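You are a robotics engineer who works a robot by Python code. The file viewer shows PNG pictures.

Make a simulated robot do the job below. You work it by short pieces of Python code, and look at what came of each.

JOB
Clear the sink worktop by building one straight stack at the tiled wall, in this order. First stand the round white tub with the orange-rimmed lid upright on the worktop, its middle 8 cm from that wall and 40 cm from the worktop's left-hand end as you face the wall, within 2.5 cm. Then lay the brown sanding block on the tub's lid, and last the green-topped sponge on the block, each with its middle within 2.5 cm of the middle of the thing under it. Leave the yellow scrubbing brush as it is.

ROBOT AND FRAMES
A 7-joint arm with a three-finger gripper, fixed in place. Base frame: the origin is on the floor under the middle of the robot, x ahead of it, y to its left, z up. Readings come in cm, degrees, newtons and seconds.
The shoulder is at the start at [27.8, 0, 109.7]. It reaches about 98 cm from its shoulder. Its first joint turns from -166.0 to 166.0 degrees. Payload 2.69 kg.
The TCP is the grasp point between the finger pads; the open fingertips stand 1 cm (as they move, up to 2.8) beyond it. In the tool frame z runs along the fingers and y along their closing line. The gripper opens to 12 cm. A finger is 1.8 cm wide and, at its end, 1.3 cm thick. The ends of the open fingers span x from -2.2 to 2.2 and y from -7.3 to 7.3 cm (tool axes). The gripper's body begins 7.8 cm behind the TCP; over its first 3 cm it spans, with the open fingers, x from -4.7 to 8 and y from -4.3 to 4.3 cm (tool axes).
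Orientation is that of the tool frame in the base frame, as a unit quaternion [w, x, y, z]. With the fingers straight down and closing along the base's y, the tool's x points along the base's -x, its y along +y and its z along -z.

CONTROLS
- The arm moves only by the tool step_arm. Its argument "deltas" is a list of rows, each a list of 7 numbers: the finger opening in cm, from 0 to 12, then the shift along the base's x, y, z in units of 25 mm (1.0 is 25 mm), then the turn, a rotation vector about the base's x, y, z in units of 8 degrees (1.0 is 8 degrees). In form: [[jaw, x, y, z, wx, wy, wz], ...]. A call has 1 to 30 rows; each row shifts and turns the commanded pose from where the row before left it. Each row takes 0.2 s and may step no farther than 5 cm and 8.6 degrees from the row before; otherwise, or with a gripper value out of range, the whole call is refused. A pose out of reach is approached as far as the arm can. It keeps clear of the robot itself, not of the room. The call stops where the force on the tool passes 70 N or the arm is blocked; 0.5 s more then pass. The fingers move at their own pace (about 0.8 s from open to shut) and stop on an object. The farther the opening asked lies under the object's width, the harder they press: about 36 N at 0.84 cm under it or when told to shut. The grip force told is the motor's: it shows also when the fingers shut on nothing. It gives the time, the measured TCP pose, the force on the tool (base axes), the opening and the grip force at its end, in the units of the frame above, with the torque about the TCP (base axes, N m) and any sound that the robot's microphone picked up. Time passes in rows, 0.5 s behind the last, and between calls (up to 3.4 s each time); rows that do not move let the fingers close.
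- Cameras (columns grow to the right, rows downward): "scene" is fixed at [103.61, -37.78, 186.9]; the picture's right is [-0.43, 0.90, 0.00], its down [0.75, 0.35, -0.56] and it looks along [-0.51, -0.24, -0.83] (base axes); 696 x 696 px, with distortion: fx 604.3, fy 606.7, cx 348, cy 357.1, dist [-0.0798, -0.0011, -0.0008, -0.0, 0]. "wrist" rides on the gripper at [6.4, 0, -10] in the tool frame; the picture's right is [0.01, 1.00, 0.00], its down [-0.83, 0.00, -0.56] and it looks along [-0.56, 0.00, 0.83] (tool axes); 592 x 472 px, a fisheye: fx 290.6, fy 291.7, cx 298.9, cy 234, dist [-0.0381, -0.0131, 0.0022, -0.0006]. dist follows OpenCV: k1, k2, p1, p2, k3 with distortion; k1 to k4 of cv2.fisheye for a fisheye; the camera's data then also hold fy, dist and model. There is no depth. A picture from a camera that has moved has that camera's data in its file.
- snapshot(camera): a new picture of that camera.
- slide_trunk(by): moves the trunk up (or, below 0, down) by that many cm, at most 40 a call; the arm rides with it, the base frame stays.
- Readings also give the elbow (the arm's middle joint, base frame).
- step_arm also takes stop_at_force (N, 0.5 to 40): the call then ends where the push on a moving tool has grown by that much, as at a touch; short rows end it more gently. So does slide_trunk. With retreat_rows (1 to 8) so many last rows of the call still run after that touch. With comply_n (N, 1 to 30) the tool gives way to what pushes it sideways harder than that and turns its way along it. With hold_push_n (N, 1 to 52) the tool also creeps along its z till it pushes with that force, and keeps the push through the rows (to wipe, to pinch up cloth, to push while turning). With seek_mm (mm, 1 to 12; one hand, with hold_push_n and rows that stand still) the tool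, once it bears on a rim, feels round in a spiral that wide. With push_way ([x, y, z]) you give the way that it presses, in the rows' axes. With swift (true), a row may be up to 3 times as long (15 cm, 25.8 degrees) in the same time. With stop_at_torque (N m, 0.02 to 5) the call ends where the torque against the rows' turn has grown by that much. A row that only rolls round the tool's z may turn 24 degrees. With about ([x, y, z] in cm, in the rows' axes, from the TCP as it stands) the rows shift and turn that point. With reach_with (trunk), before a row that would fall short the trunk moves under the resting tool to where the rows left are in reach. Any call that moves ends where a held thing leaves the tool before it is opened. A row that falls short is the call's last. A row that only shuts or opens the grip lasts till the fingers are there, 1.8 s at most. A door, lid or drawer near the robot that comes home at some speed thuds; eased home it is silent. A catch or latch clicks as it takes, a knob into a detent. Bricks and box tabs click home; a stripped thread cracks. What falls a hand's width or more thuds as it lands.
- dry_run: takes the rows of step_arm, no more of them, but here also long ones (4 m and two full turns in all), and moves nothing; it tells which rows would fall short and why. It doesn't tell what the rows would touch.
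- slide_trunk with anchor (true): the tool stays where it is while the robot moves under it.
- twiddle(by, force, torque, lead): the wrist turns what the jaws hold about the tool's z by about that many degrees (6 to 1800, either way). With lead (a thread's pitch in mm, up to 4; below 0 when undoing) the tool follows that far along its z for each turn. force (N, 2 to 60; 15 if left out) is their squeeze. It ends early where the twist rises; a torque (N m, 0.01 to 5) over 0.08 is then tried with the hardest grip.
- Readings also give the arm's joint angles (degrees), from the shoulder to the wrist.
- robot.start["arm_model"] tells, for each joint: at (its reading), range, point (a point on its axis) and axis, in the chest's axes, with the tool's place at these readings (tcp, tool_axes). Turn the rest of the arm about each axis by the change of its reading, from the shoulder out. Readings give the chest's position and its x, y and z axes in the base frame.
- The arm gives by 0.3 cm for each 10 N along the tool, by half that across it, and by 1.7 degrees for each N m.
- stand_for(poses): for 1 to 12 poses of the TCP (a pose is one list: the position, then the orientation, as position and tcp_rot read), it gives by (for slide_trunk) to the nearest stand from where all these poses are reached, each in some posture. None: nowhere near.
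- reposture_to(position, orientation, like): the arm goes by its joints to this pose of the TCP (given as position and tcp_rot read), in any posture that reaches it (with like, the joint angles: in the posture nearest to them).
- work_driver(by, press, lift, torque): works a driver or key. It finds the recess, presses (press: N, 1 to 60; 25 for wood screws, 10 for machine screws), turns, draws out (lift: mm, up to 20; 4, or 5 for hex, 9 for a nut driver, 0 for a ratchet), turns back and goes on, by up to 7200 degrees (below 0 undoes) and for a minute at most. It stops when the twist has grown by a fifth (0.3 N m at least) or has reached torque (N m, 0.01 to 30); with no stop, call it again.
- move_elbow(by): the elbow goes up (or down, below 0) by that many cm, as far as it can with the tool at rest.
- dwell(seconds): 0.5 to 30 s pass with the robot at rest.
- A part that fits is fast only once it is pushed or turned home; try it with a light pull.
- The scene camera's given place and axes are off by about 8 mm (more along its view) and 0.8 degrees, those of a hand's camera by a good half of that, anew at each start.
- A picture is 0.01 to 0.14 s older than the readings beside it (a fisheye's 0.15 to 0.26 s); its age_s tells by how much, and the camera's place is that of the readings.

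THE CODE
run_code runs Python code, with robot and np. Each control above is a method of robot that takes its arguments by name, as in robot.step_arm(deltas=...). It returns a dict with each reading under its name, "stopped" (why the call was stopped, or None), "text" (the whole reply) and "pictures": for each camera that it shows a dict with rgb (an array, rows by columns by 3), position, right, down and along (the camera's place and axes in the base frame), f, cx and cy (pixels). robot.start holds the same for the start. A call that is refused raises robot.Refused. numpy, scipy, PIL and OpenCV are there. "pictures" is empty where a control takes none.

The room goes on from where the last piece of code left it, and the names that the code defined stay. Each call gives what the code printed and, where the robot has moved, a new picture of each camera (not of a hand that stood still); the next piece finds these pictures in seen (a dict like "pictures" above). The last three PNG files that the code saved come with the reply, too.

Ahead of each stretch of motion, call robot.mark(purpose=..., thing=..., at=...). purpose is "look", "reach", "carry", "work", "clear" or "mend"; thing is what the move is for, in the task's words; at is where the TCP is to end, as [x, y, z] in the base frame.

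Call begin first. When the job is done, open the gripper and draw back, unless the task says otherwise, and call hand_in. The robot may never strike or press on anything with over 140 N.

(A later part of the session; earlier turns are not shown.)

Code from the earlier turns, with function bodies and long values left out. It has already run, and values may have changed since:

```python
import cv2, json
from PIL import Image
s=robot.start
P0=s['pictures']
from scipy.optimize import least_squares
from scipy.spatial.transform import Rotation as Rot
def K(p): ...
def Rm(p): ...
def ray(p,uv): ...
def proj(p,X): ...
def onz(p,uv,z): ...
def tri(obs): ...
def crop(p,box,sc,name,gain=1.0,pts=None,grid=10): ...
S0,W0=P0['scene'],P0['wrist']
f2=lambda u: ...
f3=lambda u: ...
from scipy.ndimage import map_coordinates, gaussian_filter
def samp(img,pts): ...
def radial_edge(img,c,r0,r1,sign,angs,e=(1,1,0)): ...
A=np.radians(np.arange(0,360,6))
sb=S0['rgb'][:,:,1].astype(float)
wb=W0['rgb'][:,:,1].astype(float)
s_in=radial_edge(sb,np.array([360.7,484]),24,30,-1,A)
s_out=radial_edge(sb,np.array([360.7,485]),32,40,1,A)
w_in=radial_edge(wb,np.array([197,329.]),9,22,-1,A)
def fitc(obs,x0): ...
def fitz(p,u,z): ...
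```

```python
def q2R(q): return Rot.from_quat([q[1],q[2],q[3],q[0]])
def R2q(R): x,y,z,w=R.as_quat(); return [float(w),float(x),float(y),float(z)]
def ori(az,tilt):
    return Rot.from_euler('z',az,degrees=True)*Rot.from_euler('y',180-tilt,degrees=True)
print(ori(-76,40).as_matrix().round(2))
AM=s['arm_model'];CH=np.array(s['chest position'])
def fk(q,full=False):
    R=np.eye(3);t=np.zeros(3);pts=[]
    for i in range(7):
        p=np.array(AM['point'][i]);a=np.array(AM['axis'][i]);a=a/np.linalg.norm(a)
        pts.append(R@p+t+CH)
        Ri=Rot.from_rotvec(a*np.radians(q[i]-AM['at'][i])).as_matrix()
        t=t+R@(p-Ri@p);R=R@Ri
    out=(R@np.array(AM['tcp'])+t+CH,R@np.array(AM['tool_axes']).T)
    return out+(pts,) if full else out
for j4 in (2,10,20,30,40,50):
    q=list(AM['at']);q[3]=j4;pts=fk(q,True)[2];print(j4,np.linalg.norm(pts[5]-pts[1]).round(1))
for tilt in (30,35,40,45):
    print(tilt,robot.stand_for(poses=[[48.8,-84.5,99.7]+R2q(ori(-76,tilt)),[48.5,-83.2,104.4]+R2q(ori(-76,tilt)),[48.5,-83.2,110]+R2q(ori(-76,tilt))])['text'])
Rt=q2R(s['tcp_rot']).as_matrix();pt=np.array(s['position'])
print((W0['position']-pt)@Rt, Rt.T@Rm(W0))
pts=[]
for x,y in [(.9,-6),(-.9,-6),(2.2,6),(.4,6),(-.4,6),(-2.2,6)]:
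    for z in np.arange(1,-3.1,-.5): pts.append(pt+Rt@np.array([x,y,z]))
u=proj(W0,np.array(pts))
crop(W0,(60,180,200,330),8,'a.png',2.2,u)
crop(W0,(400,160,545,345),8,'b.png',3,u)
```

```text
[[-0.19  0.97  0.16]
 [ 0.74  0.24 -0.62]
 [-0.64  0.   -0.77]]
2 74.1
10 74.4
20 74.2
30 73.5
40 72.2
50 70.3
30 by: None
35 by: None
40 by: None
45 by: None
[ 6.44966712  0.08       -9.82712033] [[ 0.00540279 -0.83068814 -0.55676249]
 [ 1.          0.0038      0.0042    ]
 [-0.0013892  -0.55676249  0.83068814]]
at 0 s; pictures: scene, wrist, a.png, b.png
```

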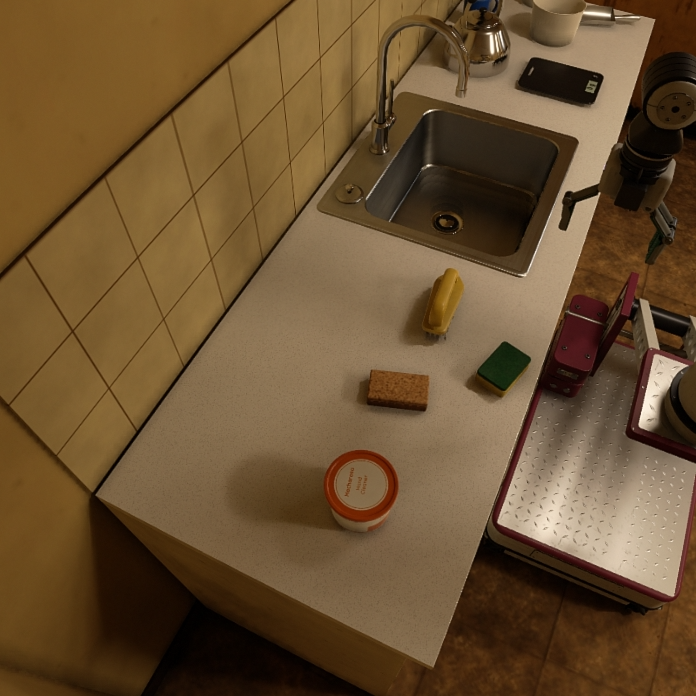

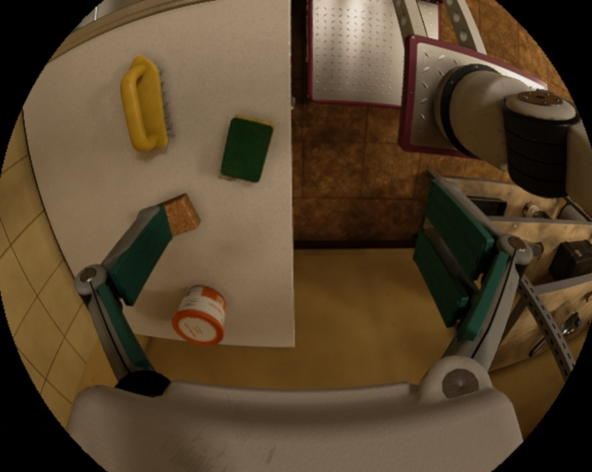

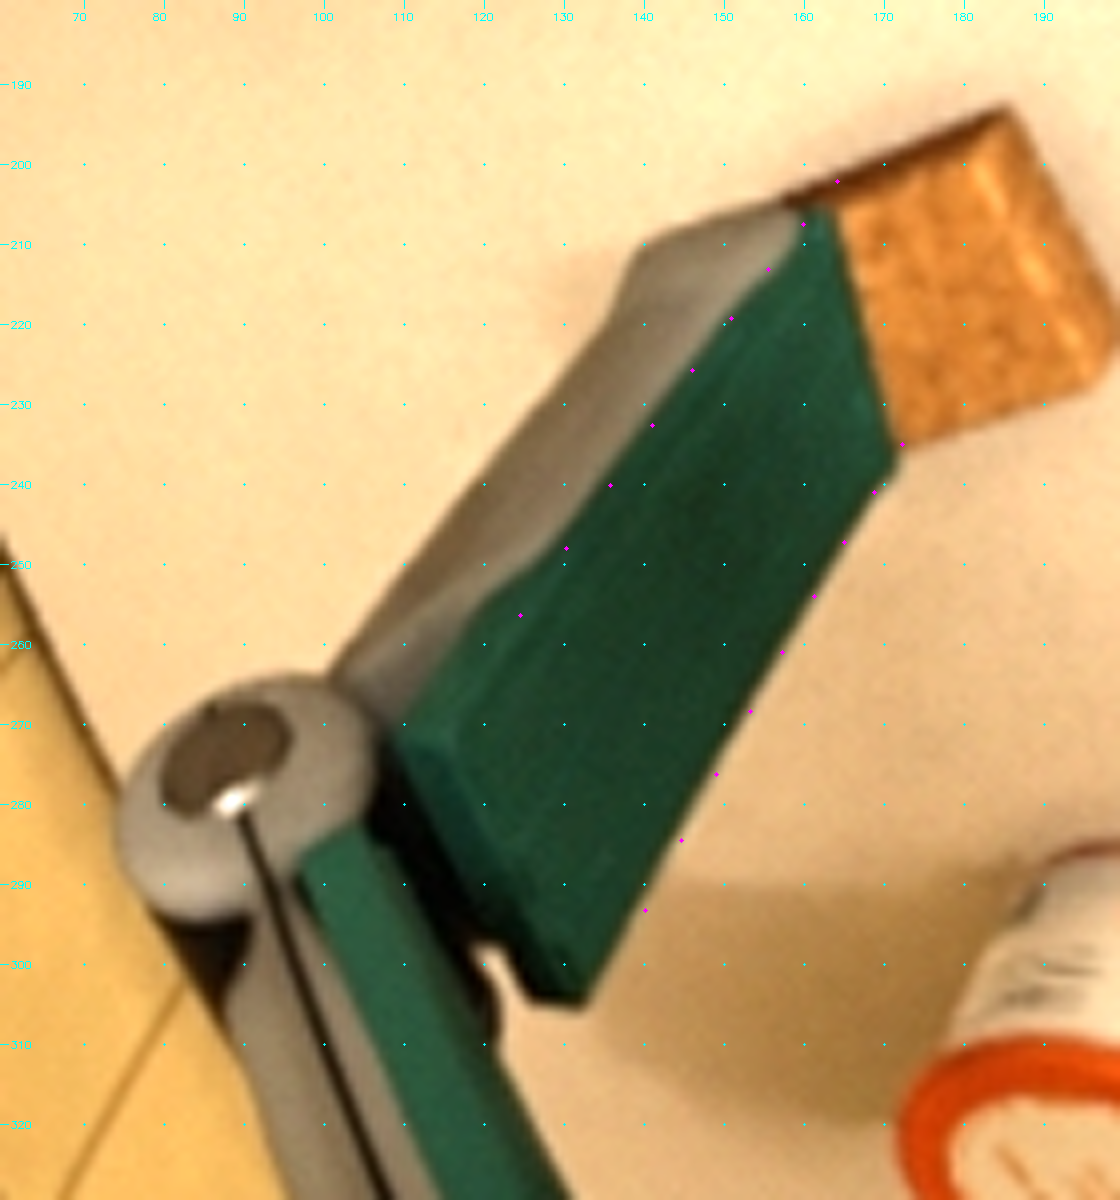

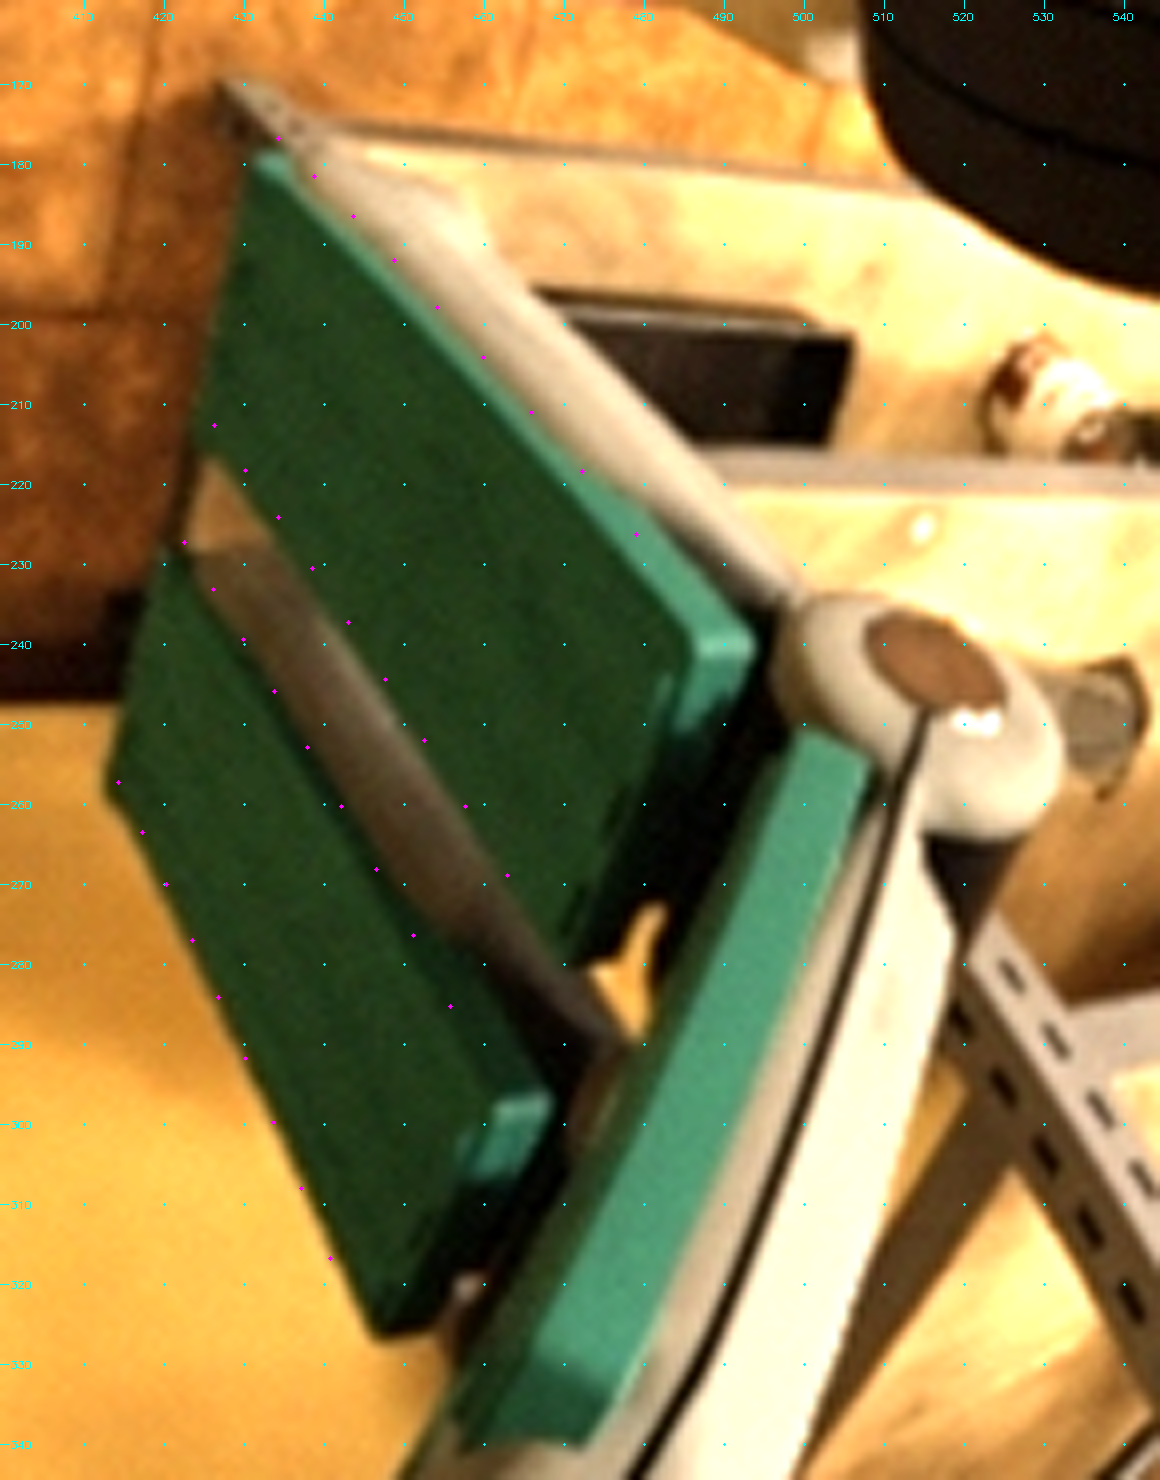

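```python
cur={'p':np.array(s['position']),'R':q2R(s['tcp_rot'])}
def rows_long(wps,p0=None,R0=None,jaw=12):
    p=cur['p'] if p0 is None else p0;R=cur['R'] if R0 is None else R0;rows=[]
    for P,Rr in wps:
        P=np.array(P,float);rows.append([jaw,*((P-p)/2.5),*((Rr*R.inv()).as_rotvec(degrees=True)/8)]);p,R=P,Rr
    return [[float(x) for x in r] for r in rows]
for tilt in (35,40,45,50,55,60):
    print(tilt,[robot.stand_for(poses=[P+R2q(ori(-76,tilt))])['text'] for P in ([48.8,-84.5,99.7],[48.5,-83.2,104.4],[48.5,-83.2,110])])
    print(robot.dry_run(deltas=rows_long([([66,-47,108],ori(-60,tilt)),([48.8,-84.5,103],ori(-76,tilt)),([48.8,-84.5,99.7],ori(-76,tilt)),([48.5,-83.2,104.4],ori(-76,tilt)),([48.5,-83.2,110],ori(-76,tilt))]))['text'])
```

```text
35 ['by: None', 'by: None', 'by: None']
would fall short: row 5 (row 5: the arm is stretched; short by 1.0 cm and 0.0 degrees; the last pose is in reach with the trunk moved by 5.0 cm; with reach_with the robot looks for a place from which the rows are in reach)
40 ['by: None', 'by: None', 'by: None']
every row is in reach
45 ['by: None', 'by: 0.0', 'by: None']
every row is in reach
50 ['by: 0.0', 'by: 0.0', 'by: 0.0']
every row is in reach
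55 ['by: 0.0', 'by: 0.0', 'by: 0.0']
every row is in reach
60 ['by: 0.0', 'by: 0.0', 'by: 0.0']
every row is in reach
at 0 s; pictures: scene, wrist
```

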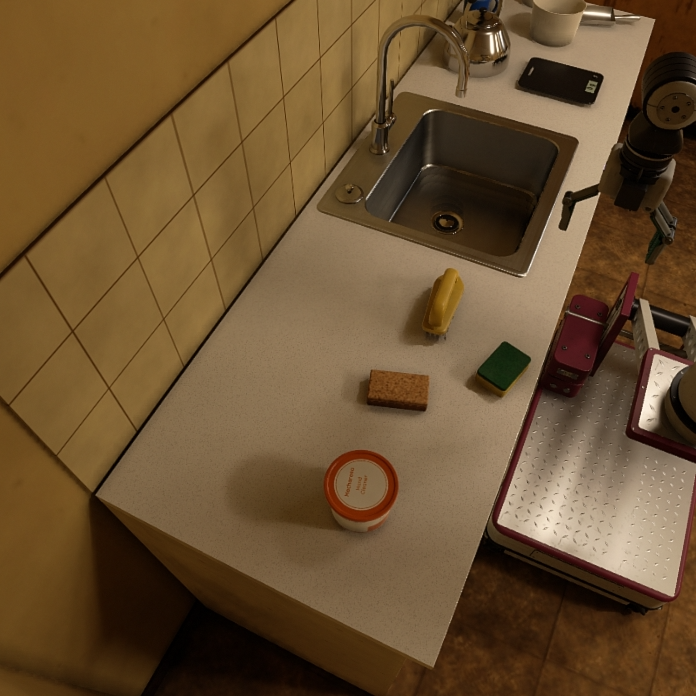

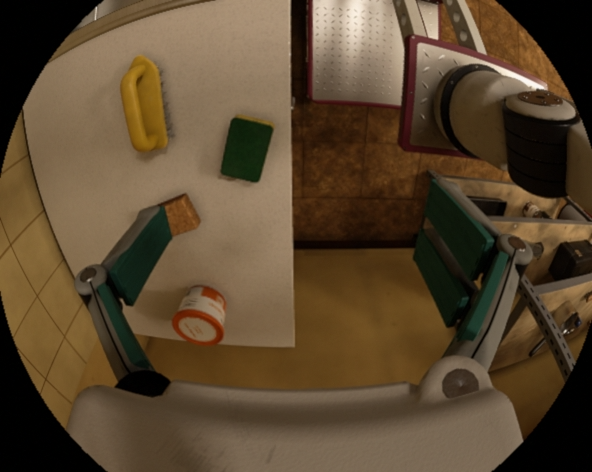

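```python
from scipy.spatial.transform import Slerp
def upd(r):
    cur['p']=np.array(r['position']);cur['R']=q2R(r['tcp_rot']);cur['r']=r
def plan(wps,jaw,v=3.5,w=7.0,blend=3.0,ease=True,nmin=2,p0=None,R0=None):
    P=[cur['p'] if p0 is None else np.array(p0,float)]+[np.array(a,float) for a,_ in wps];Rs=[cur['R'] if R0 is None else R0]+[b for _,b in wps]
    L=[max(np.linalg.norm(P[i+1]-P[i])/v,np.degrees((Rs[i+1]*Rs[i].inv()).magnitude())/w,1e-3) for i in range(len(P)-1)]
    T=np.r_[0,np.cumsum(L)];sl=Slerp(T,Rot.concatenate(Rs));P=np.array(P)
    lin=lambda t:np.array([np.interp(t,T,P[:,k]) for k in range(3)]).T
    def pos(t):
        h=min(blend/v,t,T[-1]-t);return lin(np.linspace(t-h,t+h,11)).mean(0)
    n=max(nmin,int(np.ceil(T[-1])))
    while True:
        i=np.arange(n);sp=np.minimum(1,np.minimum(i+1,n-i)/3.) if ease else np.ones(n)
        if sp.sum()>=T[-1]:break
        n+=1
    ts=np.clip(np.cumsum(sp)/sp.sum()*T[-1],0,T[-1])
    poses=[(pos(t),sl(t)) for t in ts]
    rows=rows_long(poses,P[0],Rs[0],0)
    for k,r in enumerate(rows): r[0]=float(jaw(k,poses[k][0]) if callable(jaw) else jaw)
    return rows
def run(rows,**kw):
    r=robot.step_arm(deltas=rows,**kw);upd(r);print(r['text']);return r
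tub=np.array([70.95,-51.15,100.3]);Rtub=ori(-60,42);zt=Rtub.as_matrix()[:,2]
g=tub+1.0*zt;pre=g-7*zt
rows=plan([(pre,Rtub)],12);print(len(rows),pre,robot.dry_run(deltas=rows)['text'])
robot.mark(purpose='reach',thing='round white tub',at=[float(x) for x in g])
r=run(rows)
```

```text
16 [ 68.94260818 -47.67309538 104.75886895] every row is in reach
t: 4.3
position: [68.96, -47.46, 104.85]
tcp_rot: [0.312, 0.465, 0.808, -0.182]
contact_force: [-0.6, -0.5, 0.7]
torque: [0.02, 0.0, -0.01]
opening: 12.02
gripper_force: 0.0
joint angles: [26.2, 26.0, -24.4, 109.9, 0.5, 4.9, 14.8]
elbow: [45.67, -10.59, 143.37]
joints allow a turn about the tool's z of: [230.0, -260.0]
trunk travel left (down, up): [-39.4, 19.2]
chest position: [27.93, -0.05, 109.62]
chest axes: [[1.0, 0.0, -0.0009], [0.0, 1.0, 0.0004], [0.0009, -0.0004, 1.0]]
at 4 s; pictures: scene, wrist
```

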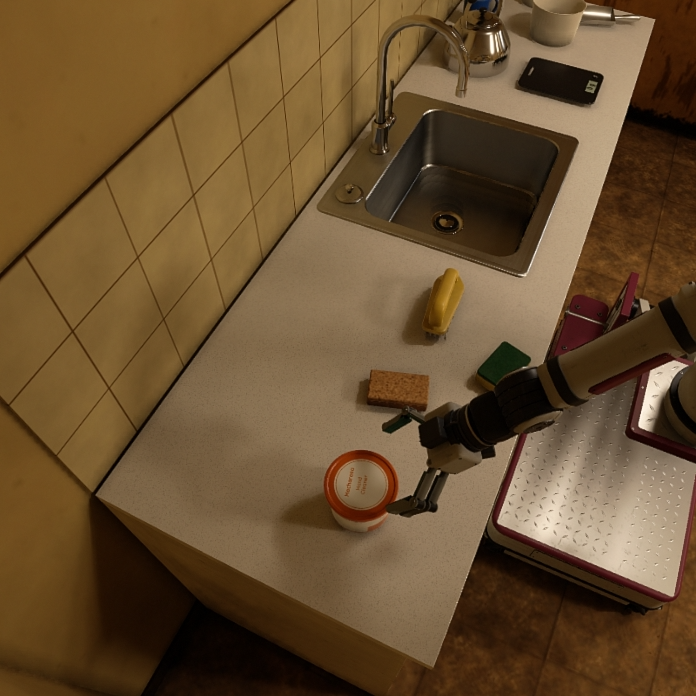

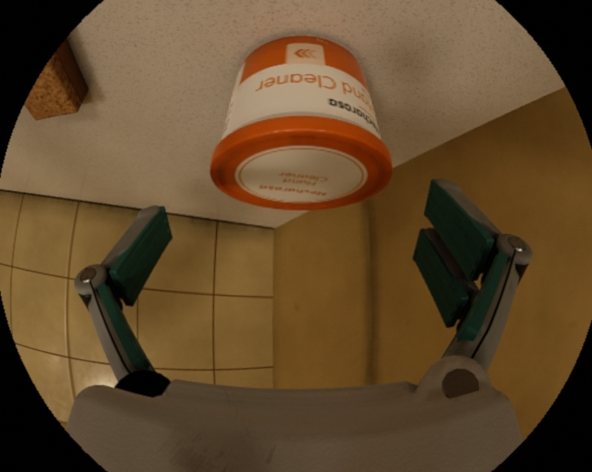

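```python
W1=seen['wrist'];S1=seen['scene']
print(W1['position'],(W1['position']-cur['p'])@cur['R'].as_matrix())
def circ(c,r,n=72):
    a=np.linspace(0,2*np.pi,n,endpoint=False);return np.c_[c[0]+r*np.cos(a),c[1]+r*np.sin(a),np.full(n,c[2])]
def ell_edge(img,c,ax,lo,hi,sign,angs):
    out=[]
    for a in angs:
        d=np.array([ax[0]*np.cos(a),ax[1]*np.sin(a)]);L=np.linalg.norm(d);d/=L
        rs=np.arange(L+lo,L+hi,.1);v=samp(img,c+rs[:,None]*d);gq=np.gradient(gaussian_filter(v,5))*sign
        out.append(c+rs[np.argmax(gq)]*d)
    return np.array(out)
im=W1['rgb'].astype(float);org=im[:,:,1]/(im[:,:,0]+1)
w1_in=ell_edge(org,np.array([301.5,175.5]),(66,27.5),-4,4,-1,A)
print(fitc([(S0,s_in),(W1,w1_in)],[71,-51,100,4]),fitc([(W0,w_in),(W1,w1_in)],[71,-51,100,4]))
for z in (100,100.3,100.6,100.9):print(z,fitz(W1,w1_in,z))
crop(W1,(195,25,410,240),6,'a.png',1.4,np.r_[w1_in,proj(W1,circ([70.95,-51.15,100.9],5.65))])
print(tri([(S0,(95,495)),(W1,(274,228.5))]))
```

```text
[ 62.97 -37.51 107.83] [  6.57364137  -0.20972074 -10.02528086]
(array([ 70.95314662, -51.14661261, 100.54272733,   4.05409925]), np.float64(0.10863660635260472)) (array([ 71.40707232, -51.577151  , 100.31723653,   4.14700182]), np.float64(0.10028433842839247))
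100 (array([ 71.64, -52.15,   4.26]), np.float64(0.029))
100.3 (array([ 71.31, -51.59,   4.1 ]), np.float64(0.028))
100.6 (array([ 70.98, -51.03,   3.94]), np.float64(0.027))
100.9 (array([ 70.65, -50.47,   3.77]), np.float64(0.026))
(array([ 88.64976997, -91.81048425,  91.66687793]), [np.float64(0.08136342087520938), np.float64(0.08136342087522523)])
at 4 s; pictures: a.png
```

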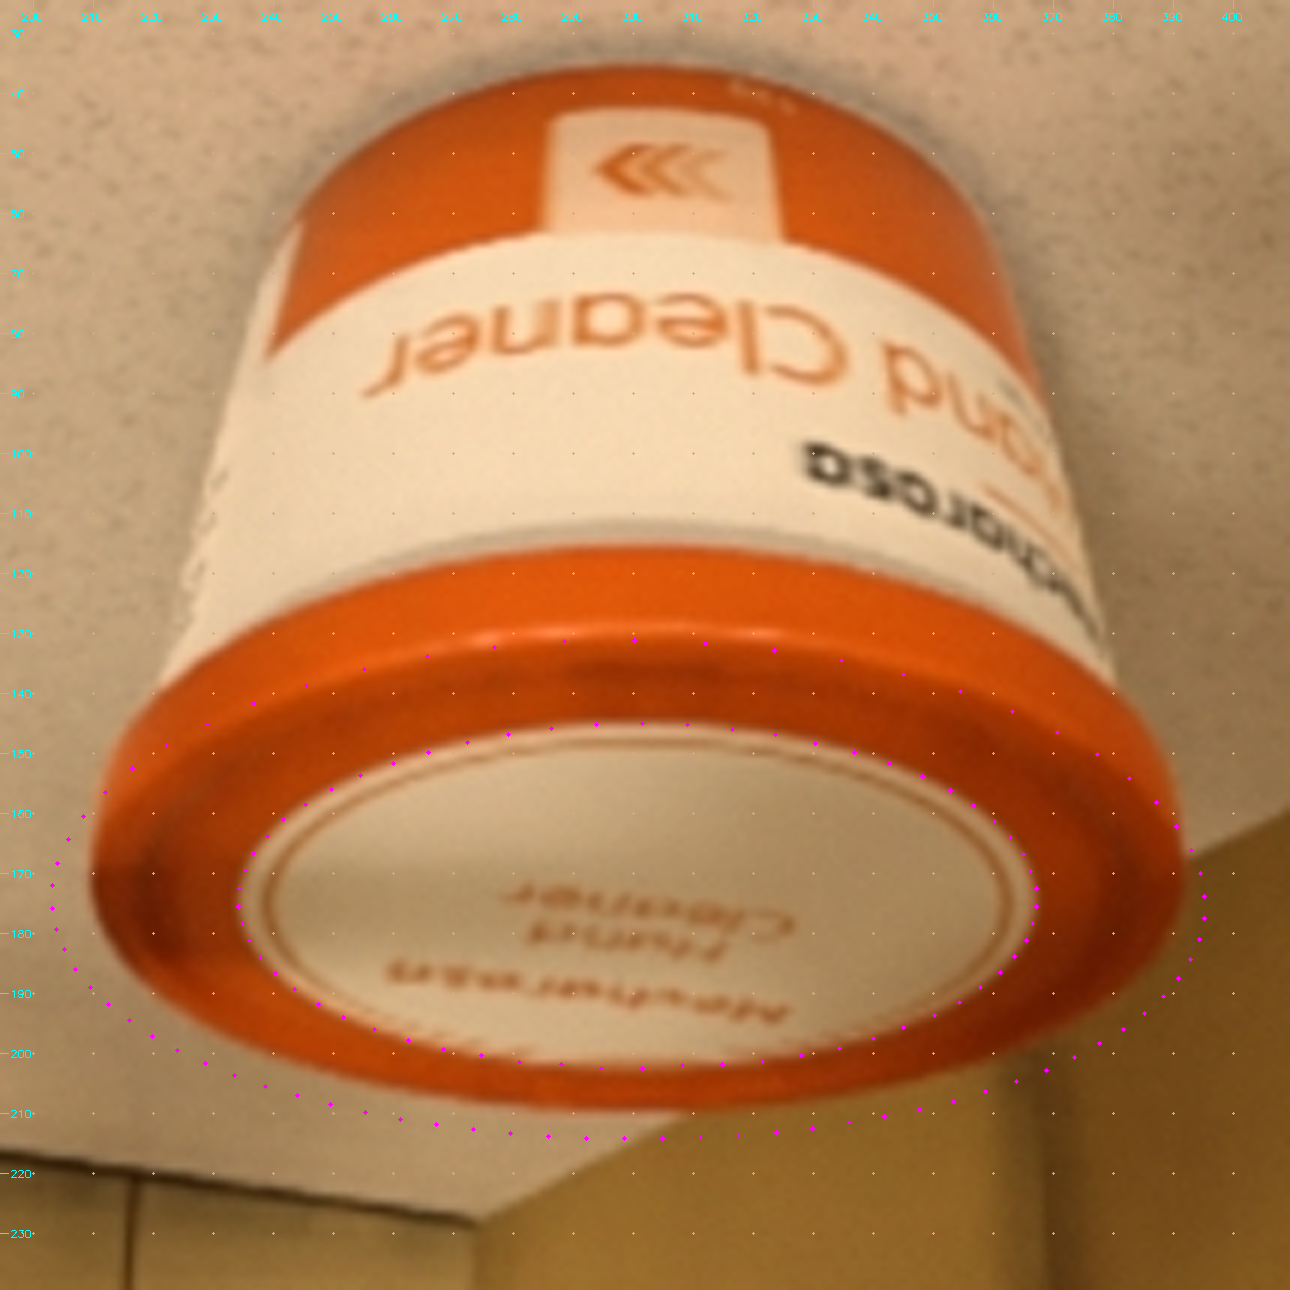

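```python
r=robot.snapshot(camera='wrist');print(r['text'],r.keys())
Wn=r['pictures']['wrist'];print(Wn['position'])
if 'position' in r: upd(r);print((Wn['position']-cur['p'])@cur['R'].as_matrix(), cur['R'].as_matrix().T@Rm(Wn))
c=fitz(W1,w1_in,100.25)[0];print(c)
def tangent(p,uv,c):
    d=ray(p,uv);o=p['position'];t=((c[:2]-o[:2])@d[:2])/(d[:2]@d[:2]);X=o+t*d;return np.linalg.norm(X[:2]-c[:2]).round(2),X[2].round(2)
for uv in [(209.5,170),(392,169),(221.5,137),(380,136),(238,70),(362,71)]:print(uv,tangent(W1,uv,c))
def cyl(p,uv,c,r,sg=-1):
    d=ray(p,uv);o=p['position'][:2]-c[:2];a=d[:2]@d[:2];b=o@d[:2];t=(-b+sg*np.sqrt(b*b-a*(o@o-r*r)))/a;return (p['position']+t*d).round(2)
print(cyl(W1,(301,115),c,5.65),cyl(W1,(301,131),c,5.6),cyl(W1,(301,209.5),c,5.55,1),cyl(W1,(301,35),c,4.8))
```

```text
taken dict_keys(['stopped', 'text', 'taken', 'pictures'])
[ 62.97 -37.51 107.83]
[ 71.37 -51.68   4.13]
(209.5, 170) (np.float64(5.63), np.float64(100.41))
(392, 169) (np.float64(5.64), np.float64(100.29))
(221.5, 137) (np.float64(5.2), np.float64(97.96))
(380, 136) (np.float64(5.2), np.float64(97.82))
(238, 70) (np.float64(4.9), np.float64(91.6))
(362, 71) (np.float64(4.73), np.float64(91.57))
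[ 68.49 -46.82  99.5 ] [ 68.52 -46.86 100.39] [ 74.23 -56.44 100.31] [ 68.91 -47.56  91.78]
at 4 s; pictures: none, as the robot has not moved
```

```python
Rct=Rot.from_matrix(np.array([[0.0054,-0.8312,-0.556],[1,0.0041,0.0036],[-0.0007,-0.556,0.8312]])).as_matrix()
print(q2R([0.312,0.465,0.808,-0.182]).as_matrix().T@Rm(W1))
pct=np.array([6.45,0.12,-9.9])
def toolpose(W):
    R=Rm(W)@Rct.T;return W['position']-R@pct,Rot.from_matrix(R)
p,R=toolpose(W1);print(p,cur['p'],(R*Rtub.inv()).as_rotvec(degrees=True))
tub=np.array([71.35,-51.65,99.95])
g=tub+1.0*R.as_matrix()[:,2]
print('move in tool axes',(g-p)@R.as_matrix())
rows=plan([(g,R)],12,v=0.5,ease=False,p0=p,R0=R)
robot.mark(purpose='reach',thing='round white tub',at=[float(x) for x in g])
r=run(rows,stop_at_force=5)
```

```text
[[ 0.00599575 -0.83278252 -0.55347137]
 [ 0.99994879  0.00357523  0.00535891]
 [-0.00242667 -0.55352518  0.83277865]]
[ 68.59992688 -47.45451805 104.8265734 ] [ 68.96 -47.46 104.85] [-0.25001874  0.05749028  0.1630275 ]
move in tool axes [-0.43724327  0.28456409  7.97665971]
t: 8.6
position: [72.07, -52.27, 99.28]
tcp_rot: [0.311, 0.465, 0.809, -0.182]
contact_force: [0.6, 0.3, 0.3]
torque: [-0.01, 0.01, -0.02]
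opening: 12.02
gripper_force: 0.0
joint angles: [33.9, 36.8, -17.8, 100.5, 1.5, 2.8, 13.9]
elbow: [49.02, -15.56, 138.84]
joints allow a turn about the tool's z of: [230.0, -260.0]
trunk travel left (down, up): [-39.4, 19.2]
chest position: [27.96, -0.03, 109.58]
chest axes: [[1.0, 0.0, -0.0009], [0.0, 1.0, 0.0006], [0.0009, -0.0006, 1.0]]
at 9 s; pictures: scene, wrist
```

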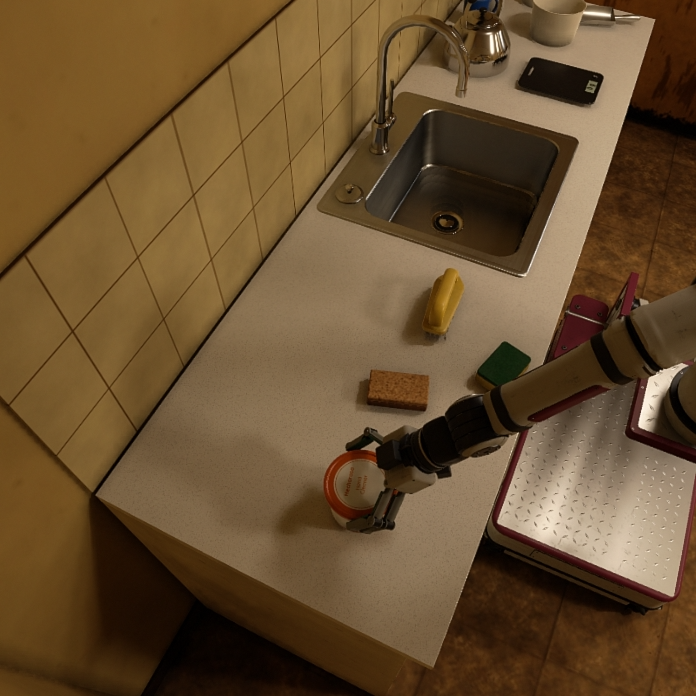

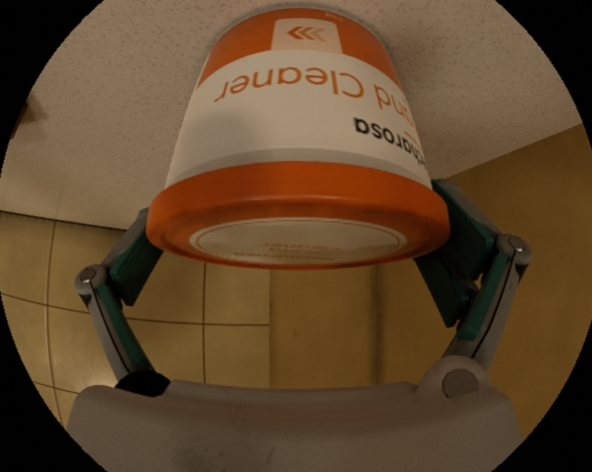

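```python
W2=seen['wrist'];p,R=toolpose(W2);print(p)
im=W2['rgb'].astype(float);org=im[:,:,1]/(im[:,:,0]+1)
w2_in=ell_edge(org,np.array([298,241.]),(109,24),-4,4,-1,A)
for z in (100.2,100.25,100.3,100.4):print(z,fitz(W2,w2_in,z))
def lid_from_sides(W,ul,ur,r=5.635):
    a=ray(W,ul);b=ray(W,ur);aa=np.arctan2(a[1],a[0]);ab=np.arctan2(b[1],b[0]);h=abs(aa-ab)/2;m=(aa+ab)/2;D=r/np.sin(h)
    z=W['position'][2]+D*np.cos(h)*(a[2]/np.hypot(*a[:2])+b[2]/np.hypot(*b[:2]))/2
    return np.array([W['position'][0]+D*np.cos(m),W['position'][1]+D*np.sin(m),z])
c2=lid_from_sides(W2,(146,231),(450,231));ct=(np.r_[c2[:2],c2[2]-.35]-p)@R.as_matrix();print(c2,ct)
assert abs(ct[0])<0.6 and abs(ct[1])<.35
robot.mark(purpose='reach',thing='round white tub',at=[float(x) for x in p])
r=run([[10.0,0,0,0,0,0,0]]*2)
if 10.6<r['opening']<11.6 and r['gripper_force']>15:
    robot.mark(purpose='carry',thing='round white tub',at=[48.9,-84.7,99.3])
    r=run(plan([(cur['p']+[-0.5,-1,4.5],cur['R'])],10.0,v=2))
```

```text
[ 71.80723884 -52.46474271  99.33110138]
100.2 (array([ 71.66, -52.02,   4.16]), np.float64(0.125))
100.25 (array([ 71.53, -51.8 ,   4.06]), np.float64(0.122))
100.3 (array([ 71.4 , -51.57,   3.96]), np.float64(0.119))
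100.4 (array([ 71.14, -51.13,   3.77]), np.float64(0.113))
[ 71.65208647 -51.93528759 100.24479076] [ 0.01821322  0.12895247 -0.77793331]
t: 9.3
position: [72.06, -52.23, 99.33]
tcp_rot: [0.311, 0.464, 0.809, -0.181]
contact_force: [0.5, 1.4, 1.2]
mean force: [0.79, 0.7, 0.49]
torque: [0.03, 0.02, 0.01]
opening: 11.68
gripper_force: 35.8
joint angles: [33.9, 36.7, -17.8, 100.6, 1.4, 2.8, 13.9]
elbow: [49.02, -15.56, 138.84]
joints allow a turn about the tool's z of: [230.0, -260.0]
trunk travel left (down, up): [-39.4, 19.2]
chest position: [27.97, -0.02, 109.58]
chest axes: [[1.0, 0.0, -0.0009], [0.0, 1.0, 0.0005], [0.0009, -0.0005, 1.0]]
at 9 s; pictures: scene, wrist
```

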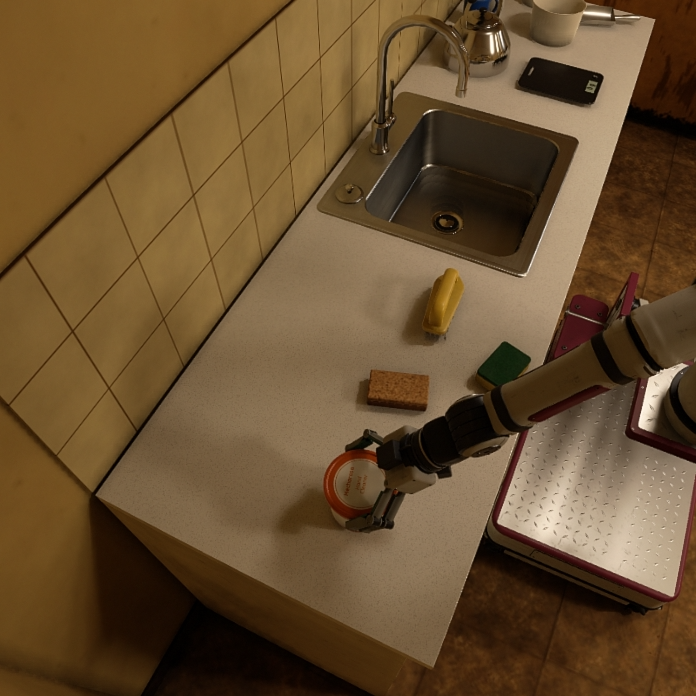

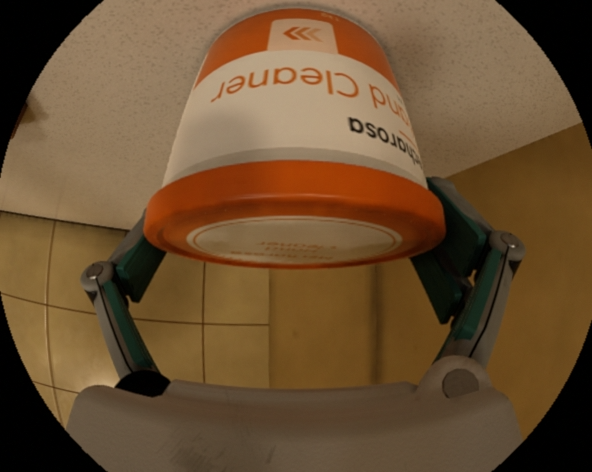

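```python
W3=seen['wrist'];pg,Rg=toolpose(W3);print(pg);z_pick=cur['p'][2]
robot.mark(purpose='carry',thing='round white tub',at=[48.9,-84.6,99.3])
r=run(plan([(cur['p']+[-0.7,-1.2,4.5],cur['R'])],10.0,v=1.8))
```

```text
[ 71.80195385 -52.42122001  99.37522474]
t: 10.8
position: [71.3, -53.64, 103.74]
tcp_rot: [0.311, 0.465, 0.809, -0.182]
contact_force: [-0.7, 0.1, -0.9]
torque: [0.01, -0.03, 0.0]
opening: 11.68
gripper_force: 35.6
joint angles: [36.4, 33.2, -16.4, 97.6, 0.7, 8.7, 12.2]
elbow: [47.25, -15.43, 140.49]
joints allow a turn about the tool's z of: [220.0, -250.0]
trunk travel left (down, up): [-39.4, 19.2]
chest position: [27.96, -0.04, 109.58]
chest axes: [[1.0, 0.0, -0.0009], [0.0, 1.0, 0.0006], [0.0009, -0.0006, 1.0]]
heard: pop
at 11 s; pictures: scene, wrist
```

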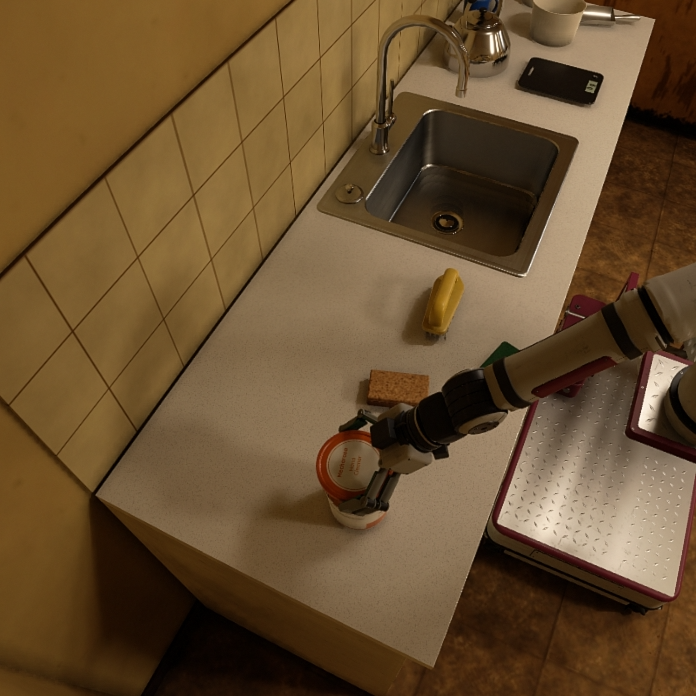

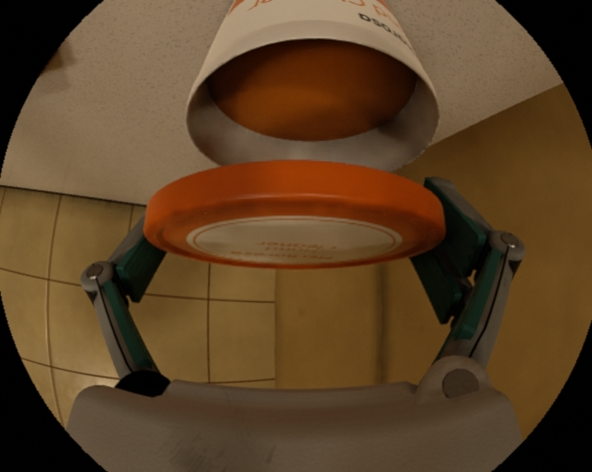

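```python
W4=seen['wrist'];S4=seen['scene'];p4,R4=toolpose(W4);print(p4,(R4*Rg.inv()).as_rotvec(degrees=True))
crop(W4,(130,0,460,280),5,'a.png',1.4)
crop(S4,(300,420,420,545),10,'b.png',1.6)
crop(S0,(300,420,420,545),10,'c.png',1.6)
```

```text
[ 71.20315843 -53.67997002 103.86341032] [-0.09958336 -0.09788059 -0.13759345]
at 11 s; pictures: a.png, b.png, c.png
```

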